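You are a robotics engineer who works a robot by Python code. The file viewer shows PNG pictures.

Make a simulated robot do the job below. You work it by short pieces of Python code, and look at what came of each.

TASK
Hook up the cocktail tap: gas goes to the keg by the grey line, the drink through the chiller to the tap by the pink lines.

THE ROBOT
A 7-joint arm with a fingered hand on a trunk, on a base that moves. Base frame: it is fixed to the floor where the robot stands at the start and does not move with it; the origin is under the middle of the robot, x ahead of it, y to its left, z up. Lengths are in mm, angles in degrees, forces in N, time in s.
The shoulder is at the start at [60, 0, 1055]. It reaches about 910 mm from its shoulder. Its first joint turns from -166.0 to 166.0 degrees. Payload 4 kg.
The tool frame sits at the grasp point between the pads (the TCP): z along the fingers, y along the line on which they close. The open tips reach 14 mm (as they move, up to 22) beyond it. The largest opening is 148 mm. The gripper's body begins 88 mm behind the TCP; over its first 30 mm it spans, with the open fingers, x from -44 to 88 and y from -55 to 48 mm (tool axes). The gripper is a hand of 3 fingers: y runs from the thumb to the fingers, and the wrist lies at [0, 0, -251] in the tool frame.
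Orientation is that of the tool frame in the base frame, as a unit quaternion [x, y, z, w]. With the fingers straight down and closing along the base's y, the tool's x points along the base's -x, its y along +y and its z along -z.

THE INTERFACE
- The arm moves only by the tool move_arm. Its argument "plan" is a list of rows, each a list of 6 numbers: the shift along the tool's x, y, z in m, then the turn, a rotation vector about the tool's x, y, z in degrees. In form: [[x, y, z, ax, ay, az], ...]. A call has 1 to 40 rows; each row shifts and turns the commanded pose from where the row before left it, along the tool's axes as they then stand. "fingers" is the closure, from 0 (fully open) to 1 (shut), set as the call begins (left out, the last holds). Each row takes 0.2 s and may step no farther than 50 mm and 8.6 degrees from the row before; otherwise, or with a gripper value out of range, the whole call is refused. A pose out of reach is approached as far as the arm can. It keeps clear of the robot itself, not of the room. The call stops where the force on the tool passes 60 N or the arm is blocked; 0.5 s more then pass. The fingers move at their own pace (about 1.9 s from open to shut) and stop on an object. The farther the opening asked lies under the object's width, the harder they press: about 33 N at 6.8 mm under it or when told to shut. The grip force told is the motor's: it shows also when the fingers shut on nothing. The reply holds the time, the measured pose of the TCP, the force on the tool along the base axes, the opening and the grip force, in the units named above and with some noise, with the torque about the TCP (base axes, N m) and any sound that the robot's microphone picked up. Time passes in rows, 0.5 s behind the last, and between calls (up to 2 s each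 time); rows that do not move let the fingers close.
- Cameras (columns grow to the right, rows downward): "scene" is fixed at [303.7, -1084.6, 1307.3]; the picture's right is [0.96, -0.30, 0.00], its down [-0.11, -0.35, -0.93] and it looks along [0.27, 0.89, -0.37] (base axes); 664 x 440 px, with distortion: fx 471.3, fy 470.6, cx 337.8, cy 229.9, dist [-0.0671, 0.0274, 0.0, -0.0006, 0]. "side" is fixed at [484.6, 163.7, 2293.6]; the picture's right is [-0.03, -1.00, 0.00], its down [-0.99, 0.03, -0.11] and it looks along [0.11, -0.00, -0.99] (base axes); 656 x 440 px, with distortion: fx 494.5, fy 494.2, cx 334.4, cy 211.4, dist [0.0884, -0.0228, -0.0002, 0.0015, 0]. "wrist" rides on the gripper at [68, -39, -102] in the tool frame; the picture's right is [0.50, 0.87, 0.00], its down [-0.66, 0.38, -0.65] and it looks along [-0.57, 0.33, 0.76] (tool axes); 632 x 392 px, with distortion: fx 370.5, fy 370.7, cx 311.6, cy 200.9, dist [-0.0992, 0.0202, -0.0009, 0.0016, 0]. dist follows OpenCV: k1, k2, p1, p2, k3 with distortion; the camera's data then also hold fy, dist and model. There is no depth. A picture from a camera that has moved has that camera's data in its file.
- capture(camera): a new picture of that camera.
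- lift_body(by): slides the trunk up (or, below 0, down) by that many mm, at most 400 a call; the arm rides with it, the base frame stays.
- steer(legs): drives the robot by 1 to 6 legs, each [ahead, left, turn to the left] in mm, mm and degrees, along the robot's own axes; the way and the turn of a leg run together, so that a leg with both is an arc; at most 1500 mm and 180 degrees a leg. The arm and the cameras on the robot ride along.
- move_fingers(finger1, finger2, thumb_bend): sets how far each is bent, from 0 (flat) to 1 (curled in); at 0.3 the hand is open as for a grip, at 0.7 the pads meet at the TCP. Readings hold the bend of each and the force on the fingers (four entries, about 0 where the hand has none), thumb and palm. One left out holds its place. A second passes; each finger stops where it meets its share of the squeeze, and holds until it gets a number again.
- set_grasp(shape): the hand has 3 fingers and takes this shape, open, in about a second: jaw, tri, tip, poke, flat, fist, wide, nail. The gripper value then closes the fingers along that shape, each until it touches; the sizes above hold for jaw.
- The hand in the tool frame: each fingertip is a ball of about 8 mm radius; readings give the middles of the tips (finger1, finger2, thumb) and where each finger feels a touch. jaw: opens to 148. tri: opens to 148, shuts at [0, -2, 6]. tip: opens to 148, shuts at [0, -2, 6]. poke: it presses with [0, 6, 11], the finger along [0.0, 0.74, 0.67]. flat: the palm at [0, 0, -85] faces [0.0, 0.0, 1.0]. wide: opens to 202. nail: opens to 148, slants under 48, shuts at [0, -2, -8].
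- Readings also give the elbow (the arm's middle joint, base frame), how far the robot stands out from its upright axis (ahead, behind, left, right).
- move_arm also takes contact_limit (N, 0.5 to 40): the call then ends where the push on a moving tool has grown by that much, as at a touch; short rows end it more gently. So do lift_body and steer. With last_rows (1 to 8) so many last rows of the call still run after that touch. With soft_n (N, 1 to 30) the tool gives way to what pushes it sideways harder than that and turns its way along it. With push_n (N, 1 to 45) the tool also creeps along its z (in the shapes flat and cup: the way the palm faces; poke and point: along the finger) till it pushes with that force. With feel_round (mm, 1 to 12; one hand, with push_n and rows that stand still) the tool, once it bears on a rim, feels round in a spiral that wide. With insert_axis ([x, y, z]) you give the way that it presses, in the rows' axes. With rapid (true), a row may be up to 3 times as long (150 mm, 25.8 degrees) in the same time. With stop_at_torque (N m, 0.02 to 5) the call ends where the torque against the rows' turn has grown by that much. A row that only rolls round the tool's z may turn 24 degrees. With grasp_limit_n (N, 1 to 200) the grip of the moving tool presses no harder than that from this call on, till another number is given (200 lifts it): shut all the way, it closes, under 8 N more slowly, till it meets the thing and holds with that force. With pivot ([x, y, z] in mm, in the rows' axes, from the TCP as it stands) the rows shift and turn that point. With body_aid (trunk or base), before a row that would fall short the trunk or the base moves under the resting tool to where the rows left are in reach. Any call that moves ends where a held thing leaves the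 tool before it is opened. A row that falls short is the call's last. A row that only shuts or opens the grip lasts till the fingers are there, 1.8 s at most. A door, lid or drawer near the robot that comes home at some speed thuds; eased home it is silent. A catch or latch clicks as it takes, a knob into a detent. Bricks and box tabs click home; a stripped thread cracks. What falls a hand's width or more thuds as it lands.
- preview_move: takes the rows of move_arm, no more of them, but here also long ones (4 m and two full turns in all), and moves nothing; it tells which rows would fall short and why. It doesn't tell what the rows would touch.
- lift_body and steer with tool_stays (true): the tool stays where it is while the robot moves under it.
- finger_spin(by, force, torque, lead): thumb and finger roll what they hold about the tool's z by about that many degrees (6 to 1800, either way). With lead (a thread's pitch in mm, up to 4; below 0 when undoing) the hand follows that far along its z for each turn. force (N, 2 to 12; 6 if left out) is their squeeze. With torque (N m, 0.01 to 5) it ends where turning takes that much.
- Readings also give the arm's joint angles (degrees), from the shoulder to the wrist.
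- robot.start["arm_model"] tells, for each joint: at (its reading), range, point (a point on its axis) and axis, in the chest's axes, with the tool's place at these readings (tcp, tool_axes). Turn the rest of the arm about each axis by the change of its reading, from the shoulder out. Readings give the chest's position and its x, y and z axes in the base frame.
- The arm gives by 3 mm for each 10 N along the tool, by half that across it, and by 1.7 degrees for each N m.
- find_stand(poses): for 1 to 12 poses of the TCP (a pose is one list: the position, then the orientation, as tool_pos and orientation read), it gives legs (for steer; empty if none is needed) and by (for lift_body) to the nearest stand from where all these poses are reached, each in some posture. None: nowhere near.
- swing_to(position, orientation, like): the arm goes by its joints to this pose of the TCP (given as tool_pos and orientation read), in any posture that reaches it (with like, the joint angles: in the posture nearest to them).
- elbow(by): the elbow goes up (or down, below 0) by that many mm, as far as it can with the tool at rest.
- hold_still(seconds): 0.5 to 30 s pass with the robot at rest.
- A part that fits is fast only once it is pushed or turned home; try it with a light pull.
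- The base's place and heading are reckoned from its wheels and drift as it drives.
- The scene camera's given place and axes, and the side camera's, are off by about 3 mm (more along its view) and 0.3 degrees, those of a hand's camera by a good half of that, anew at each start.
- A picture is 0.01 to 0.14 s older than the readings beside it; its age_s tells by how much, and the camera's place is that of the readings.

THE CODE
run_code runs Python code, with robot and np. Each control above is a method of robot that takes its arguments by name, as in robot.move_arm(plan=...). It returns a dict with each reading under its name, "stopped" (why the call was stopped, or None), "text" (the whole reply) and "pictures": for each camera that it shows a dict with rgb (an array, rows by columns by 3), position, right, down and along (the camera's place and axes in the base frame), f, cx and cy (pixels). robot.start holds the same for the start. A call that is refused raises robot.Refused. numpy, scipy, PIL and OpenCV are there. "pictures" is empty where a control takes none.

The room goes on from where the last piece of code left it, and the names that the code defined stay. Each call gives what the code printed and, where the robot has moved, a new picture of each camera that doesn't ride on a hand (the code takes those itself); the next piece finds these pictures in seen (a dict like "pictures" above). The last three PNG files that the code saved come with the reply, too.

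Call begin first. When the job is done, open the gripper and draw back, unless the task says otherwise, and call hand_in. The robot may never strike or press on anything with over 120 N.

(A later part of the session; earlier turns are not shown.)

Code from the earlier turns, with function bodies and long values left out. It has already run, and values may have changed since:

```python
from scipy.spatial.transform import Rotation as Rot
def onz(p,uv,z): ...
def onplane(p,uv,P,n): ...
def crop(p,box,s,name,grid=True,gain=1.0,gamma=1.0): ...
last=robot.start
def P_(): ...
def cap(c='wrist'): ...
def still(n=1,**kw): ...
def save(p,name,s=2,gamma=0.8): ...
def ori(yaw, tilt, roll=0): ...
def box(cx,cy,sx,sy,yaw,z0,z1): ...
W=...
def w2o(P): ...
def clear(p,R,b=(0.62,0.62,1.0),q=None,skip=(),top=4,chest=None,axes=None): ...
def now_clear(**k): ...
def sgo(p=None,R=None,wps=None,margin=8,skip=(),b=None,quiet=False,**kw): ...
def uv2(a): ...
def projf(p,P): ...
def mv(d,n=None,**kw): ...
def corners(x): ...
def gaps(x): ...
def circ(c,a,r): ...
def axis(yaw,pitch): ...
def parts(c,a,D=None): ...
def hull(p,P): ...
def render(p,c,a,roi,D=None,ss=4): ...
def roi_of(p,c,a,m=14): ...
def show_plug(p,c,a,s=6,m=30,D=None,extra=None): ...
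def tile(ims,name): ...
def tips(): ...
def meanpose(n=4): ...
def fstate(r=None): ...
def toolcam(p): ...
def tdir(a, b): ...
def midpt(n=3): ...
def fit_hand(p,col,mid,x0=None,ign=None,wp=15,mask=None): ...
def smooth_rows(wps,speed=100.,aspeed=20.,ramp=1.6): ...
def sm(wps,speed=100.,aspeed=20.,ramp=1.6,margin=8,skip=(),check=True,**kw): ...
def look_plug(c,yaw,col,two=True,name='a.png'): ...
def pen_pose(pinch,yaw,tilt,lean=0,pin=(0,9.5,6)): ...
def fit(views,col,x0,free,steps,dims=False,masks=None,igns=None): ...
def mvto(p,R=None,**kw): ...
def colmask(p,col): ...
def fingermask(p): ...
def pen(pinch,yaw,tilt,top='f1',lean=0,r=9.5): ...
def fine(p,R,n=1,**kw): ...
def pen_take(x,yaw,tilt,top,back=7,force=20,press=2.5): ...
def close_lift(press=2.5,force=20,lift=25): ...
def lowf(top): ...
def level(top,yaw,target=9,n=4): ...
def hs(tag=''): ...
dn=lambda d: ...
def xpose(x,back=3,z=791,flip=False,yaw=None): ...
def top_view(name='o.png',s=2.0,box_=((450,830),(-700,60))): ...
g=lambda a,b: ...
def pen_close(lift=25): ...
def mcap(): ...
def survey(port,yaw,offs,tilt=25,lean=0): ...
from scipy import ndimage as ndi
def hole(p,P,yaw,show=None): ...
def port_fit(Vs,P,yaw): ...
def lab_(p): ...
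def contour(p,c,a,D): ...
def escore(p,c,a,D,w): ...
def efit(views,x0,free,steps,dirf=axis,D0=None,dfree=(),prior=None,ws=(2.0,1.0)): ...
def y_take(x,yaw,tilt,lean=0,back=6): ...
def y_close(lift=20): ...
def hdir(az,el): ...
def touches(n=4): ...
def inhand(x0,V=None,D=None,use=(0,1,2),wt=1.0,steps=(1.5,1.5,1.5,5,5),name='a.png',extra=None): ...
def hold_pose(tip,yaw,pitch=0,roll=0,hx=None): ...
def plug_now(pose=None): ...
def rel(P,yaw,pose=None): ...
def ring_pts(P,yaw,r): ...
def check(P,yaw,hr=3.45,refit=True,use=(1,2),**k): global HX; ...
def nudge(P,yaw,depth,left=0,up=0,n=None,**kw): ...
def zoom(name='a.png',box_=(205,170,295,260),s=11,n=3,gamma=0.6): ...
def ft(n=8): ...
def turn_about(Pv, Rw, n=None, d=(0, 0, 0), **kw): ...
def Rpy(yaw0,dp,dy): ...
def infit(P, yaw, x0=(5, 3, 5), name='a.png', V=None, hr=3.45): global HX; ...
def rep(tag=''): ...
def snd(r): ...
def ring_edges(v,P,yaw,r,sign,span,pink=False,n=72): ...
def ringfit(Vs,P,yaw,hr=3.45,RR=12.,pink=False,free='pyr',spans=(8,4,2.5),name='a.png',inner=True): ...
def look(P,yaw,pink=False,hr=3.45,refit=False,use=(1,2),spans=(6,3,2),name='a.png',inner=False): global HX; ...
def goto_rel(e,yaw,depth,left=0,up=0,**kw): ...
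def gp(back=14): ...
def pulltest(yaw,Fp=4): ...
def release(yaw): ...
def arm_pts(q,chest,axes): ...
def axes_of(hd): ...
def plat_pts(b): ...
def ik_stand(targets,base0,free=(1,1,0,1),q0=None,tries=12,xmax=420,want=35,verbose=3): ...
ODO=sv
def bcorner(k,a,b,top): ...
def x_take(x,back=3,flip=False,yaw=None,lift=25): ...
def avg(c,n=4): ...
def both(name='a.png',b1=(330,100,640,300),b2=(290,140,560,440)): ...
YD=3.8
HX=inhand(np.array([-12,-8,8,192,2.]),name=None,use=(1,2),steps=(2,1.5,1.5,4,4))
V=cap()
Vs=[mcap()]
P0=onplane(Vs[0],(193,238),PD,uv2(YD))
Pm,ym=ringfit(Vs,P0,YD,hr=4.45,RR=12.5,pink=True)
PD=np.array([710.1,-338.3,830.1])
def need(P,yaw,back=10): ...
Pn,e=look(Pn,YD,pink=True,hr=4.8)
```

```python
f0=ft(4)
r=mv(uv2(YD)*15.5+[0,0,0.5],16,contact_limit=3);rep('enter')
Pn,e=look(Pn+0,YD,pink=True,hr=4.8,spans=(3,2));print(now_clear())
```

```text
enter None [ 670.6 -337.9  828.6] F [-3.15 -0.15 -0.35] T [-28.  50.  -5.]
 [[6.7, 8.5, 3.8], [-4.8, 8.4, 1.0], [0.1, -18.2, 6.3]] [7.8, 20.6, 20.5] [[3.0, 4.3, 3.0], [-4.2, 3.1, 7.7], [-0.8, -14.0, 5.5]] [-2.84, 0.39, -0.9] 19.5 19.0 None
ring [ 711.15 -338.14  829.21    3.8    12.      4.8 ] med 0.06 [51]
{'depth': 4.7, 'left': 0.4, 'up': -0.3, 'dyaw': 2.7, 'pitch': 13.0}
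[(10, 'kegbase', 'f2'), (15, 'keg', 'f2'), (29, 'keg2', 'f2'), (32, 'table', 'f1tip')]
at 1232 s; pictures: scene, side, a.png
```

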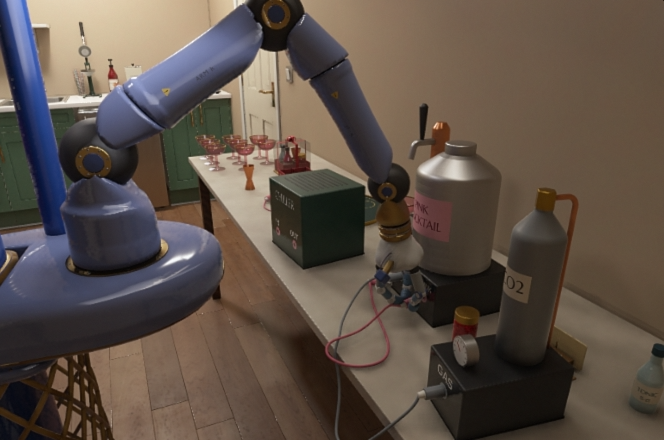

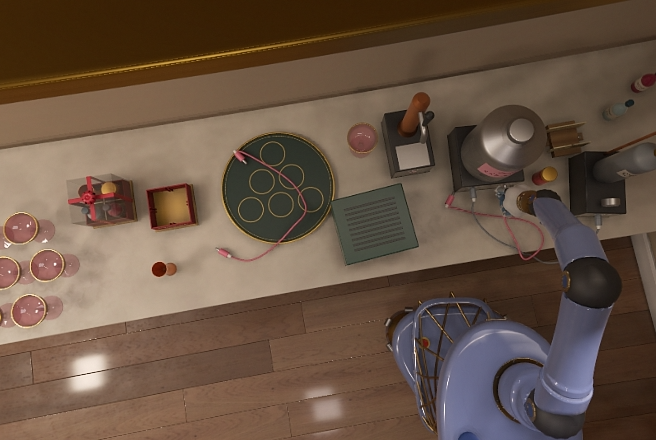

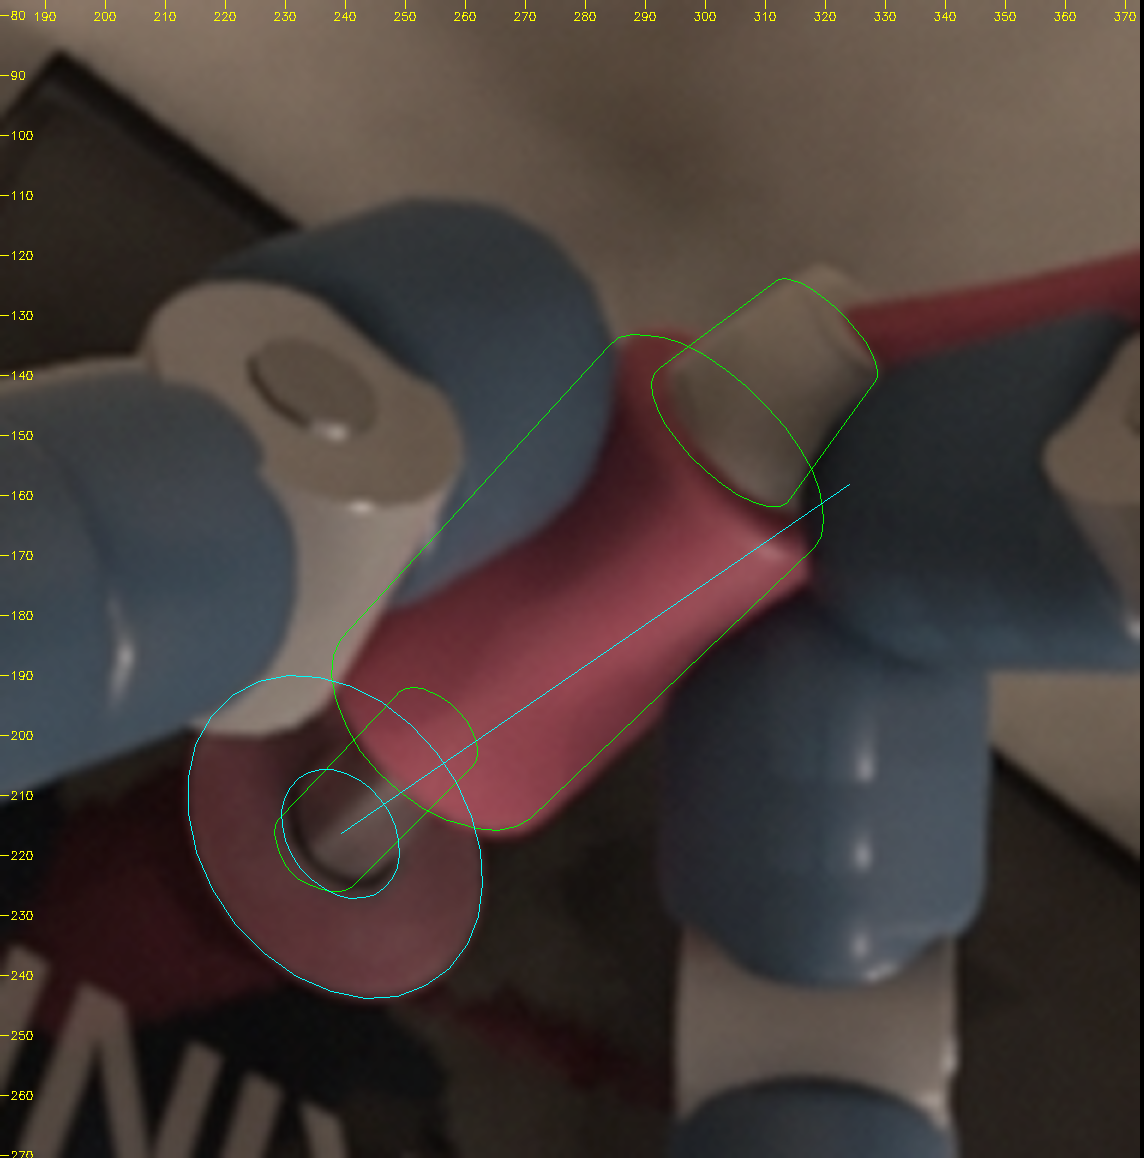

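```python
def level_in(yaw,e,lean,back=10,fwd=1.5):
    arm=30.3+back-e['depth']
    d=uv2(yaw)*fwd+uv2(yaw+90)*arm*np.sin(np.radians(e['dyaw']))*0.7+[0,0,arm*np.sin(np.radians(e['pitch']))]
    r=turn_about(gp(back),Rpy(yaw,lean,0),n=10,d=d,contact_limit=10);return rep('level')
def push_home(yaw,nmax=8,Fmax=20):
    tight=False
    for i in range(nmax):
        r=mv(uv2(yaw)*2.5,4,contact_limit=10);s_=snd(r);f1=ft(2);F=f1[0]-f0[0];T=1000*(f1[1]-f0[1]);s_+=snd(last)
        print('push',P_(),F,T,last['gripper_force'],s_,now_clear(skip=('table',),top=1))
        if s_: return True
        if np.linalg.norm(F)>Fmax or abs(F[2])>6: return False
        if -F@uv2(yaw)>6 and not tight: still(3,fingers=1.0,grasp_limit_n=24);tight=True
    return False
level_in(YD,e,6)
ok=push_home(YD);print(ok);hs()
zoom(box_=(190,100,360,260),s=6);
```

```text
level None [ 670.6 -336.7  836.7] F [-2.75 -2.22 -2.62] T [-12. 140. -85.]
 [[6.3, 7.3, 2.6], [-4.9, 8.4, 2.1], [0.1, -18.2, 6.3]] [0.0, 0.0, 19.8] [None, None, [-1.1, -12.9, 5.8]] [-3.02, -1.91, -3.13] 19.7 18.1 None
push [ 674.6 -337.2  835.6] [-3.62 -2.35 -1.82] [-40. 100. -83.] 20.1 [] [(13, 'kegbase', 'f2')]
push [ 675.5 -336.5  838. ] [-5.27 -2.   -2.12] [ -10.  130. -108.] 19.4 [] [(12, 'kegbase', 'f2')]
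push [ 675.6 -335.3  837. ] [-8.52 -2.75 -1.22] [ -40.  125. -118.] 19.6 [] [(12, 'kegbase', 'f2')]
push [ 677.2 -335.8  838.7] [-12.62  -3.65  -0.57] [ -30.  180. -158.] 24.1 [] [(10, 'kegbase', 'f2')]
push [ 678.8 -336.3  836.5] [-14.77  -4.45  -0.47] [ -45.  185. -178.] 23.8 [] [(8, 'kegbase', 'f2')]
push [ 683.  -336.4  837.2] [-11.92  -3.6   -0.37] [ -30.  155. -173.] 24.2 ['heard: snap'] [(5, 'kegbase', 'f2')]
True
 [[6.3, 7.3, 2.6], [-4.5, 8.9, 2.7], [0.8, -17.1, 6.2]] [23.4, 0.1, 25.9] [[2.9, 6.1, 2.7], None, [-0.5, -12.9, 6.0]] [-12.68, -4.1, -0.94] 24.2 17.6 None
at 1249 s; pictures: scene, side, a.png
```

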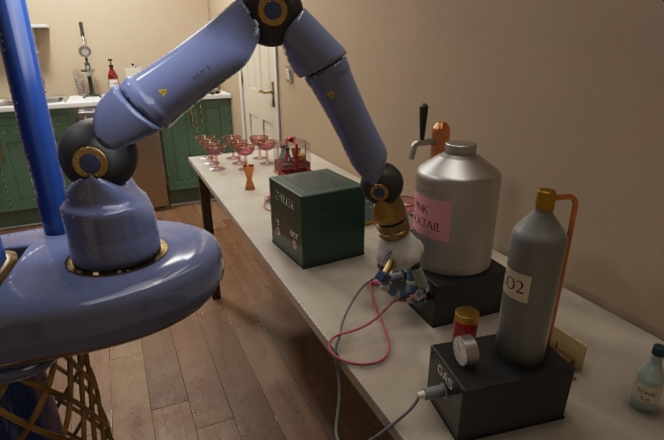

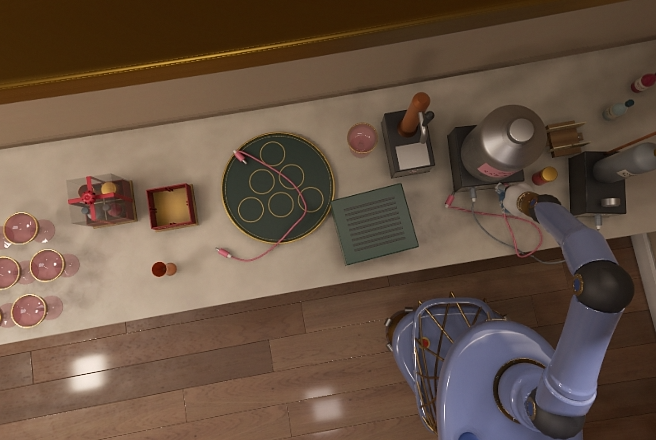

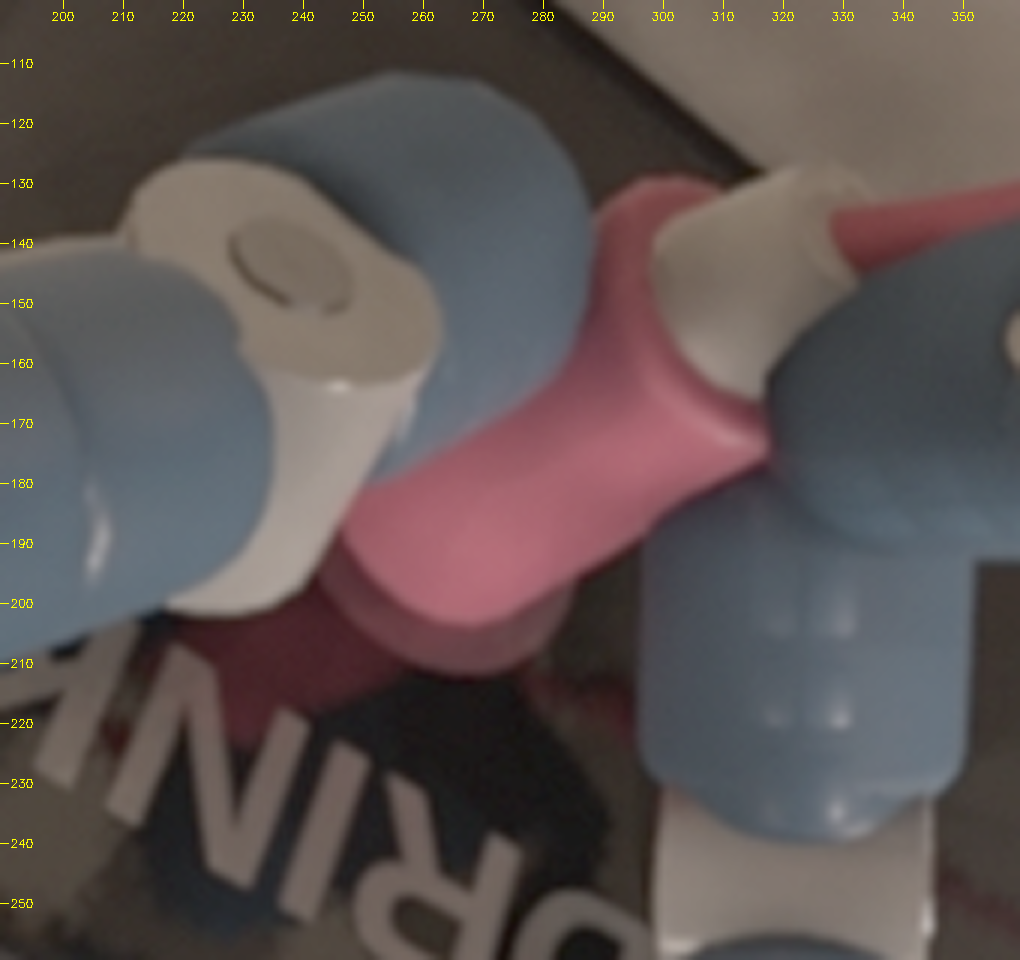

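```python
mv(uv2(YD+90)*-1.0,1)
ok=pulltest(YD);print(ok)
if ok:
    release(YD);z0=zoom(None,(190,80,400,260),4)
    r=mv(-uv2(YD)*4+uv2(YD+90)*4+[0,0,14],5,contact_limit=4);print(r['stopped'],r['force'])
    r=mv(-uv2(YD)*15+uv2(YD+90)*10+[0,0,60],10,contact_limit=4);print(r['stopped'],r['force'])
    V=cap();tile([z0,crop(V,(0,0,632,392),1.8,None,gamma=0.8)],'a.png');both('b.png')
```

```text
home [] [-14.7, -3.9, -1.0]
   [ 683.1 -336.7  837.2] [-12.47  -1.8   -0.07] []
   [ 682.9 -336.7  837.3] [-8.07 -2.75  0.23] []
   [ 682.7 -336.7  837.4] [-5.47 -1.05  0.23] []
   [ 682.5 -336.7  837.4] [-3.37 -1.95  0.13] []
   [ 681.6 -336.1  836.5] [ 2.28 -2.05  0.03] []
   [ 681.1 -335.7  836.5] [ 5.53 -1.45  0.68] []
True
back None [ 674.9 -336.8  837.9] F [ 0.18 -2.02  0.48] T [-18.  13. -41.]
 [[15.6, 9.3, 5.9], [-15.7, 9.4, 6.0], [0.0, -18.2, 6.2]] [0.0, 0.1, 3.7] [None, None, [-1.4, -12.8, 6.9]] [-0.6, -2.34, 0.59] 0.1 20.7 None
back None [ 666.4 -336.5  837. ] F [-0.42  0.18 -0.05] T [ 2. 20. -5.]
 [[21.4, 11.9, 6.2], [-20.8, 11.5, 5.5], [0.1, -23.4, 6.3]] [0.1, 0.0, 0.0] None [-0.09, 0.52, 0.13] 0.0 31.8 None
None [1.1, -0.3, -0.2]
None [-0.3, 0.8, 0.3]
at 1270 s; pictures: scene, side, a.png, b.png
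```

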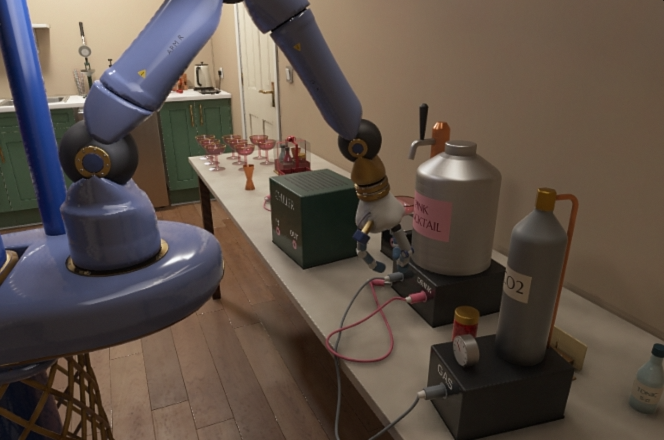

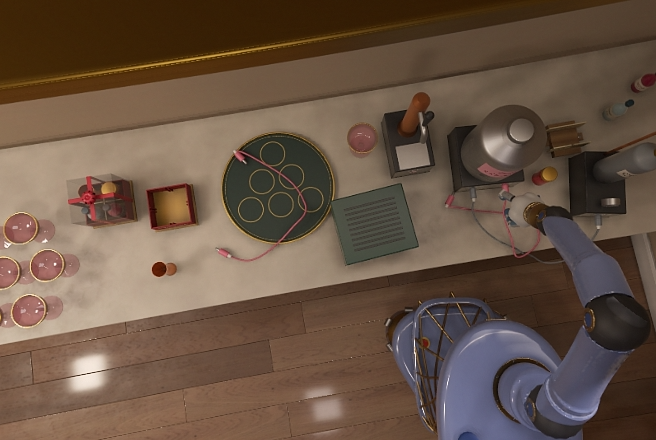

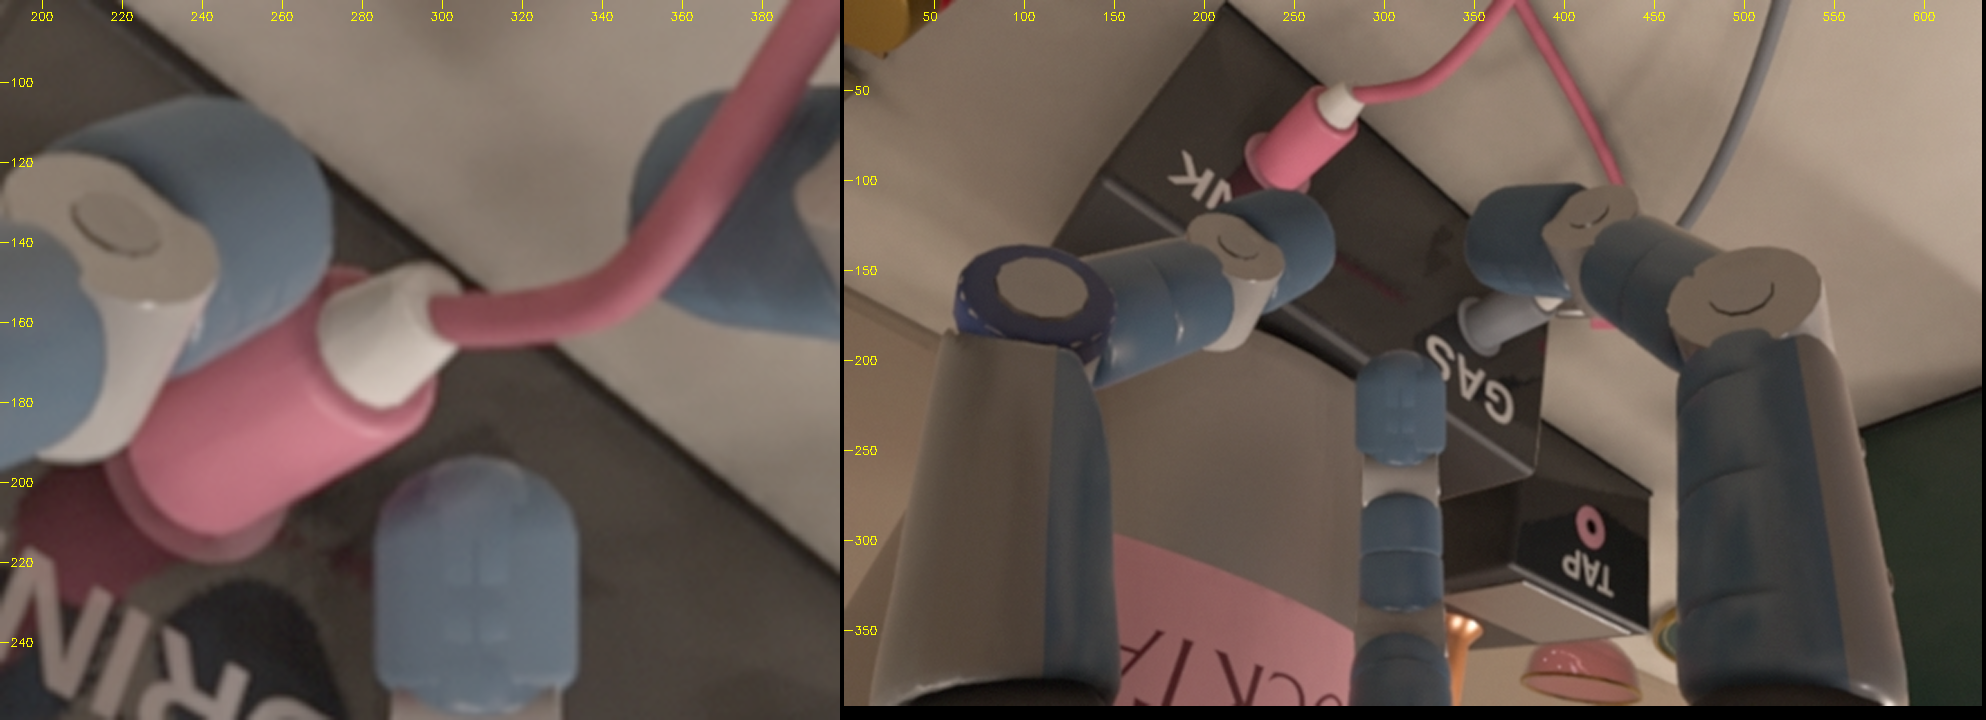

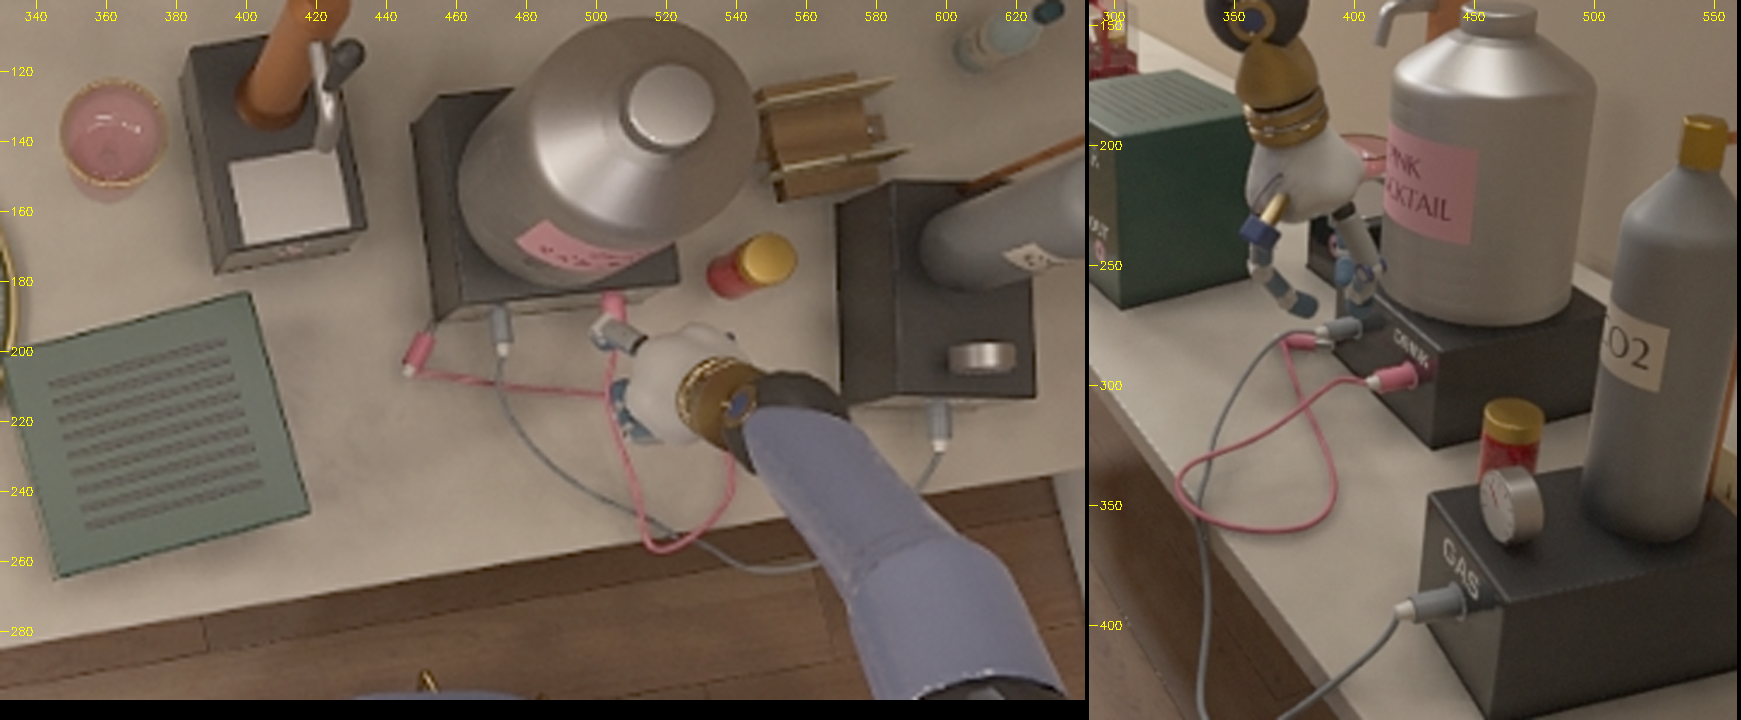

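```python
W['plugG']=box(711-19.5,-248-1.3,39,18,3.8,821,839);W['plugD']=box(717-19.5,-344.3-1.3,39,18,3.8,821,839)
xb=np.r_[w2o(np.array([682,-193,789.5])),-30,0]
p,R=xpose(xb,0,flip=True)
sgo(wps=[([630,-290,950],ori(170,-10,0)),(p+[-5,10,125],R)],step=25,fingers=0.78)
Vs=[mcap()]
sgo(p+[-12,12,75],R,step=25,margin=5);Vs.append(mcap())
tile([crop(v,(150,0,480,260),2.8,None,gamma=0.8) for v in Vs],'a.png')
print([projf(v,xb[None,:3]) for v in Vs])
```

```text
at [ 674.7 -173.9  921.7] q [-33.1, 48.7, -30.6, 87.4, 28.9, 51.9, -66.7] F [0.1, 0.9, 0.4] path [(20, 'keg', 'f2', 1.38), (34, 'keg2', 'f2', 1.38)] now [(31, 'keg', 'palm'), (45, 'keg2', 'palm')]
at [ 665.  -170.   871.6] q [-32.3, 52.5, -27.6, 89.7, 30.8, 45.5, -67.2] F [-0.6, 0.9, -0.3] path [(22, 'kegbase', 'f2tip', 0.88), (32, 'keg', 'palm', 0.12)] now [(23, 'kegbase', 'f2tip'), (40, 'keg', 'palm')]
[array([[291.16,  48.87]]), array([[279.99,  97.95]])]
at 1276 s; pictures: scene, side, a.png
```

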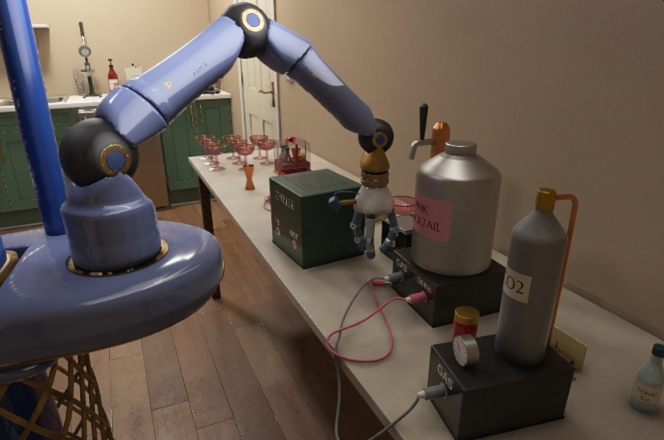

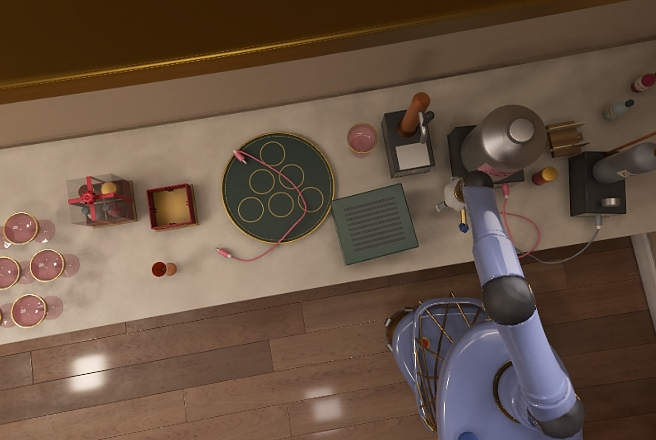

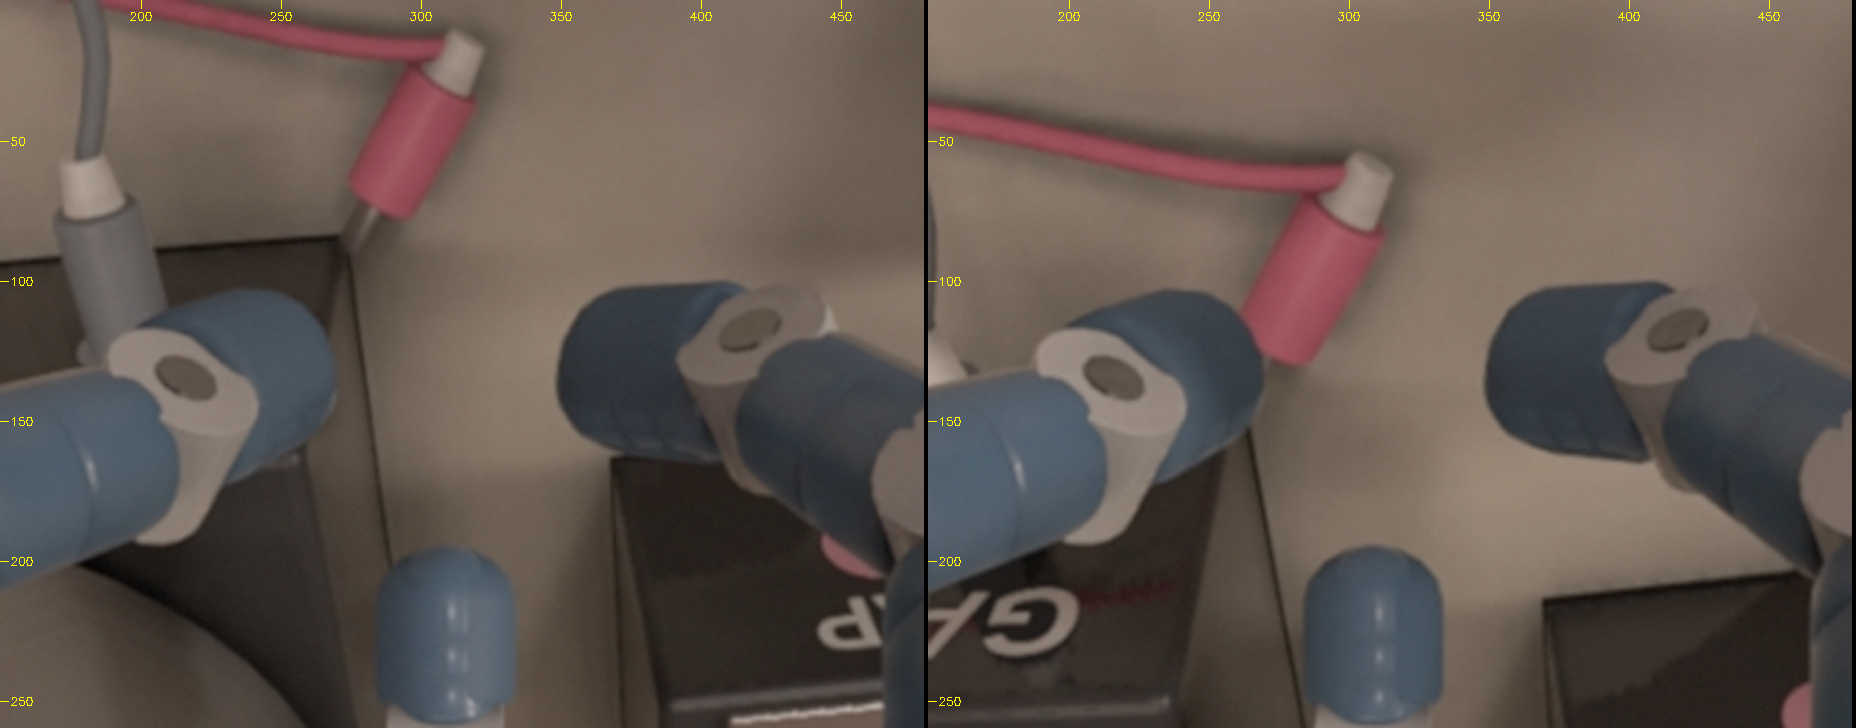

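```python
xb,_,s=efit(Vs,np.r_[onz(Vs[0],(296,50),789.5),-30,0],[0,1,3],(1.5,1.5,4));print(xb,s)
X=onz(Vs[0],(272,84),781);print('corner',X,w2o(bcorner('kegbase',-1,1,0)))
print(last['bend'])
for dy in (-5,0,5,10):
    p,R=xpose(xb,0,flip=True,yaw=xb[3]+dy);print(dy,clear(p,R,last['bend'],skip=('table',),top=3))
tile([show_plug(v,xb[:3],axis(*xb[3:5]),5,30) for v in Vs],'a.png')
```

```text
[ 675.18 -183.87  789.5   -31.74    0.  ] 328.4
corner [ 702.04 -201.44  781.  ] [ 701.14 -199.64  781.  ]
[0.61, 0.61, 0.61]
-5 [(2, 'kegbase', 'f2'), (12, 'plugG', 'th'), (23, 'keg', 'palm')]
0 [(6, 'kegbase', 'f2'), (8, 'plugG', 'th'), (24, 'keg', 'palm')]
5 [(4, 'plugG', 'th'), (11, 'kegbase', 'f2'), (25, 'keg', 'palm')]
10 [(0, 'plugG', 'th'), (15, 'kegbase', 'f2'), (25, 'keg', 'palm')]
at 1276 s; pictures: a.png
```

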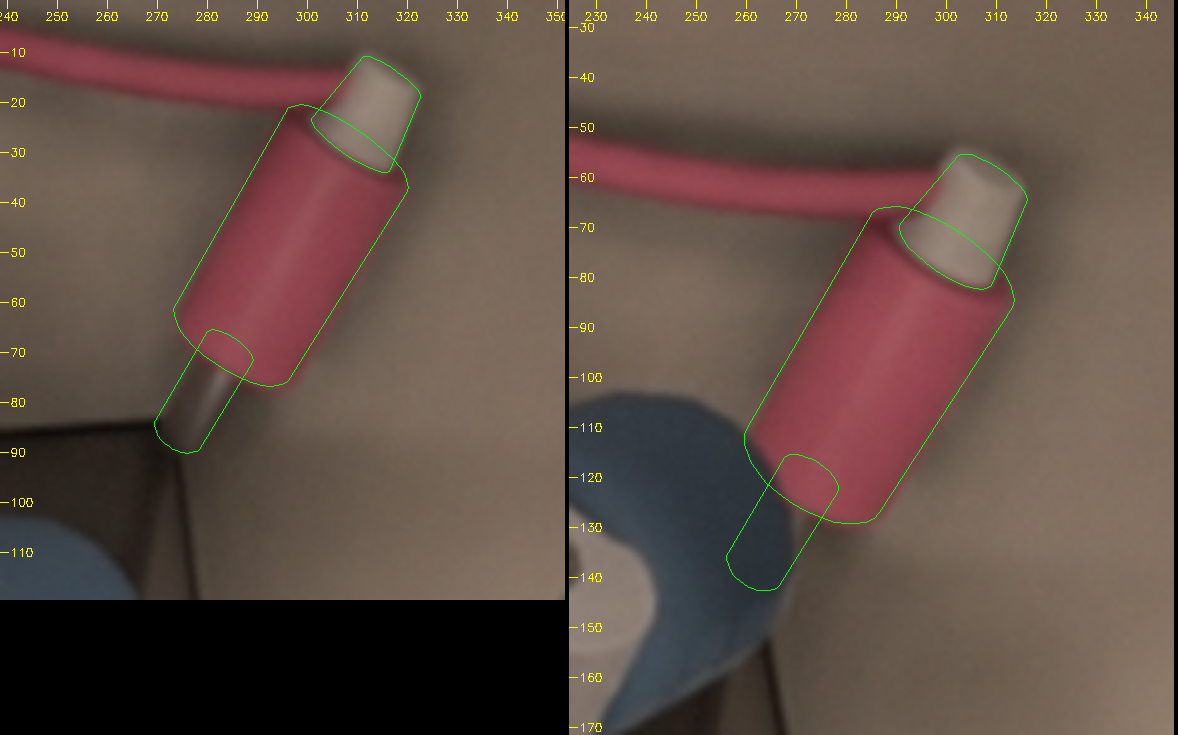

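```python
xs=xb.copy();xs[:3]+=uv2(xb[3]+90)*1.0
p,R=xpose(xs,0,flip=True,yaw=xb[3]+2)
sgo(p+[-3,3,45],R,step=10,margin=4,contact_limit=4,fingers=0.785)
if x_take(xs,0,True,xb[3]+2,lift=6):
    r=mv(-uv2(xb[3])*25+uv2(xb[3]+90)*15+[0,0,10],10,contact_limit=4);print(r['stopped']);hs()
    HX=inhand(np.array([-5,-6,7,189,0.]),name='b.png',use=(1,2),steps=(3,1.5,1.5,5,5))
```

```text
at [ 674.3 -176.5  842.4] q [-29.1, 56.9, -25.3, 86.3, 31.7, 44.4, -69.0] F [0.8, 0.3, 0.3] path [(13, 'kegbase', 'f2', 1.0), (25, 'plugG', 'th', 1.0)] now [(12, 'kegbase', 'f2'), (25, 'plugG', 'th')]
[-29.0, 60.8, -25.6, 84.4, 34.0, 43.0, -70.0] [(9, 'kegbase', 'f2'), (11, 'plugG', 'th'), (24, 'keg', 'palm'), (38, 'keg2', 'palm')]
touch [[ 667.09 -157.16  790.5 ]
 [ 702.78 -178.36  790.86]
 [ 667.38 -199.83  790.34]] [[19.1, 12.9, 16.8], [-20.2, 11.0, 14.6], [-3.1, -25.9, 15.1]] [ 1.21 -0.02 -0.7 ] [(6, 'plugG', 'th'), (9, 'kegbase', 'f2'), (23, 'keg', 'palm'), (37, 'keg2', 'palm')]
shut [[8.1, 6.3, 3.5], [-4.3, 2.1, 1.5], [0.0, -16.4, 5.9]] [13.8, 10.0, 19.5] [[6.7, 2.0, 2.4], [-4.2, 0.9, 1.9], [-0.9, -13.9, 5.7]] [0.31, -0.3, 1.84] 18.9 18.4 None
wait [[8.6, 5.3, 2.5], [-4.3, 2.1, 1.5], [0.0, -16.4, 5.9]] [16.5, 9.3, 21.7] [[7.5, 1.9, 2.8], [-3.9, -0.2, 1.9], [0.4, -14.9, 5.5]] [0.16, -0.01, -0.03] 19.9 18.4 None
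None
up [[8.0, 5.5, 3.6], [-6.1, 1.9, 0.6], [0.0, -16.4, 5.9]] [17.5, 9.1, 23.0] [[6.9, 2.3, 2.9], [-4.4, -0.4, 2.1], [0.3, -14.9, 4.1]] [-0.21, 0.16, -0.29] 20.2 18.4 None
None
 [[8.0, 5.5, 3.6], [-6.1, 1.9, 0.6], [0.0, -16.4, 5.9]] [17.5, 8.9, 23.1] [[6.9, 2.2, 3.2], [-4.9, 0.2, 1.9], [-0.4, -15.4, 4.5]] None 20.3 18.4 None
in hand [ 11.45  -9.33   5.88 165.96   3.9 ] score 135.8 tip [-17.87  -1.99   7.94] touch s,r [(7.0, 10.6), (18.0, 6.9), (9.7, 8.7)]
at 1296 s; pictures: scene, side, a.png, b.png
```

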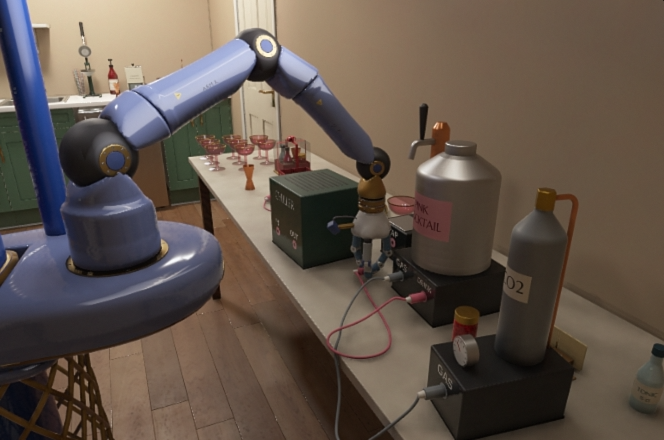

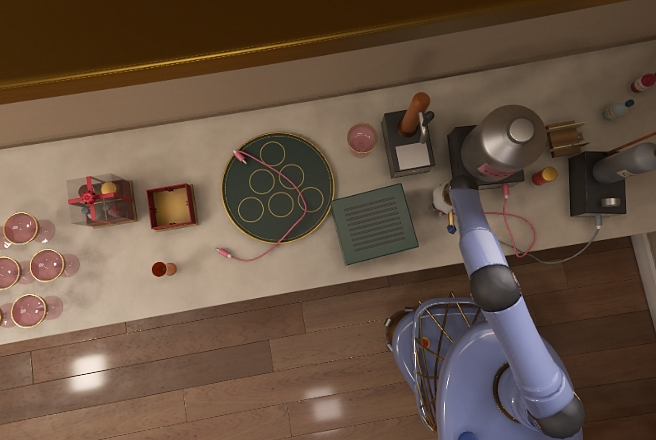

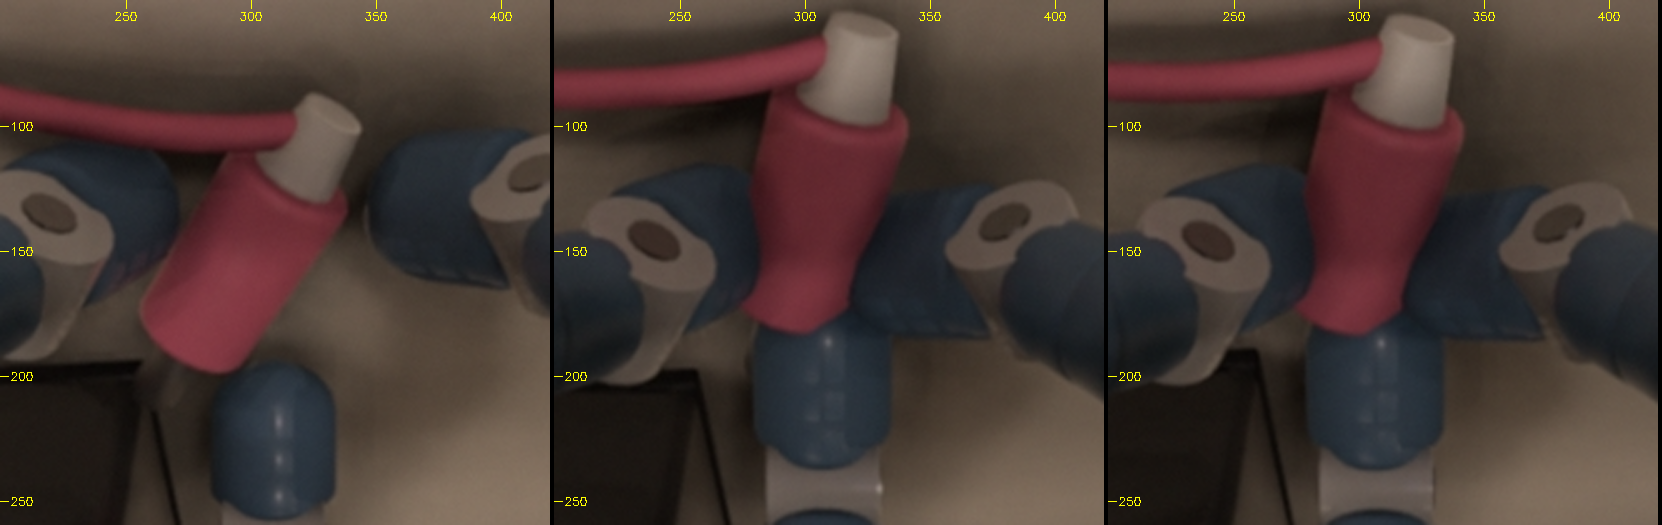

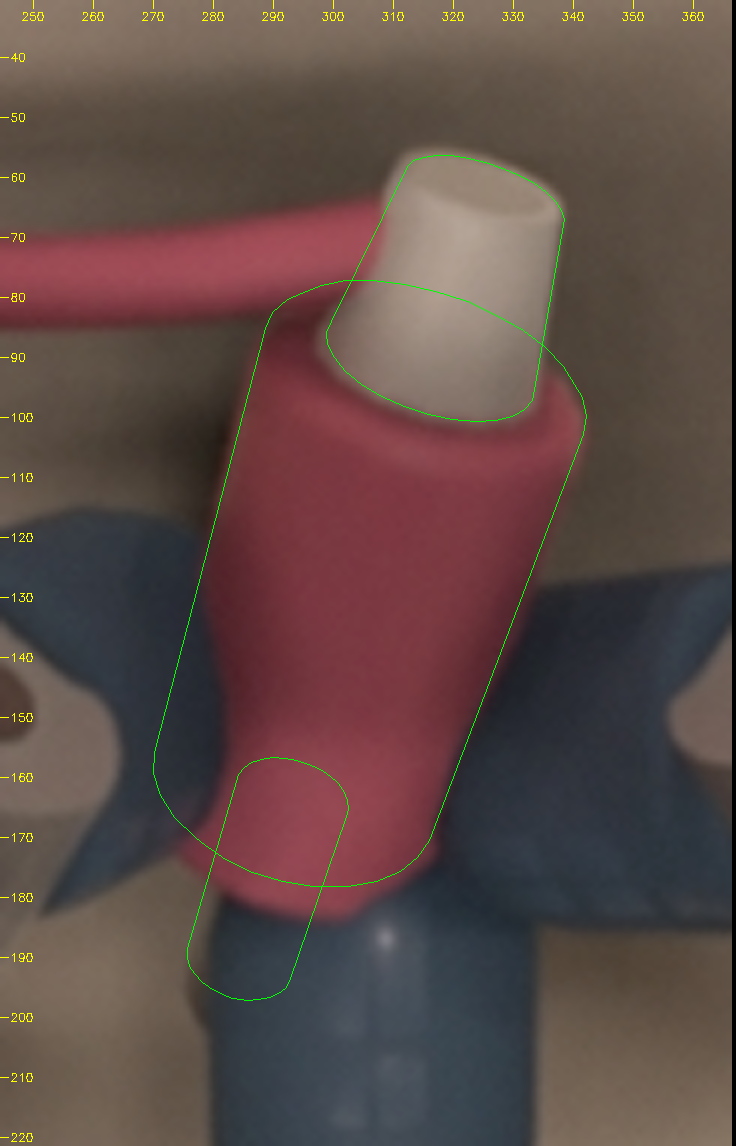

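```python
def set_down(c,yaw,opening=0.76,up=45):
    # put the held plug's centre at c with heading yaw (hand vertical), open, rise
    R=ori(yaw-(180-HX[3])+180,0,0)
    a=R.apply(hdir(*HX[3:5]));dy=yaw-np.degrees(np.arctan2(a[1],a[0]));R=Rot.from_euler('z',dy,degrees=True)*R
    p=np.r_[c[:2],789.5]-R.apply(HX[:3])
    sm([(p+[0,0,20],R)],speed=50,margin=4)
    r=mv([0,0,-24],16,contact_limit=3);print(r['stopped'],tips()[:,2]);mv([0,0,1.0],1)
    still(3,fingers=0.85);still(3,fingers=opening)
    r=mv([0,0,up],10,contact_limit=4);print(r['stopped'])
def findpink(V,c0,r=25):
    uv=projf(V,np.array(c0)[None])[0];im=V['rgb'].astype(float);m=(im[...,0]-im[...,1])>0.33*im[...,0]
    m=ndi.binary_opening(m,np.ones((13,13)));lab,n=ndi.label(m)
    cs=[np.array(ndi.center_of_mass(lab==i))[::-1] for i in range(1,n+1)]
    c=min(cs,key=lambda c:np.linalg.norm(c-uv));return onz(V,c,c0[2])
def locate(Vs,c0,yaw,name='c.png'):
    c=findpink(Vs[-1],c0)
    best=max((efit(Vs,np.r_[c,yaw+d,0],[0,1,3],(1.5,1.5,4)) for d in (0,-15,15)),key=lambda t:t[2])
    x=best[0];print('plug',x,best[2]);tile([show_plug(v,x[:3],axis(*x[3:5]),5,40) for v in Vs],name);return x
c=np.array([590,-150,789.5])
set_down(c,25)
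V=mcap();xb=locate([V],c,25);both('a.png');
```

```text
at [ 600.6 -138.9  815.1] q [-30.0, 51.4, -14.0, 101.9, 22.9, 29.1, -99.6] path [(16, 'table', 'thtip', 0.12), (39, 'kegbase', 'palm', 0.12)] now [(20, 'table', 'f1tip'), (51, 'chiller', 'palm')]
stopped in row 16: the force on the tool changed by as much as was asked; the commanded pose now lies on the row's line, as far along as the tool got [791.65 793.63 790.61]
None
plug [ 591.02 -151.65  789.5    22.48    0.  ] 165.3
at 1310 s; pictures: scene, side, c.png, a.png
```

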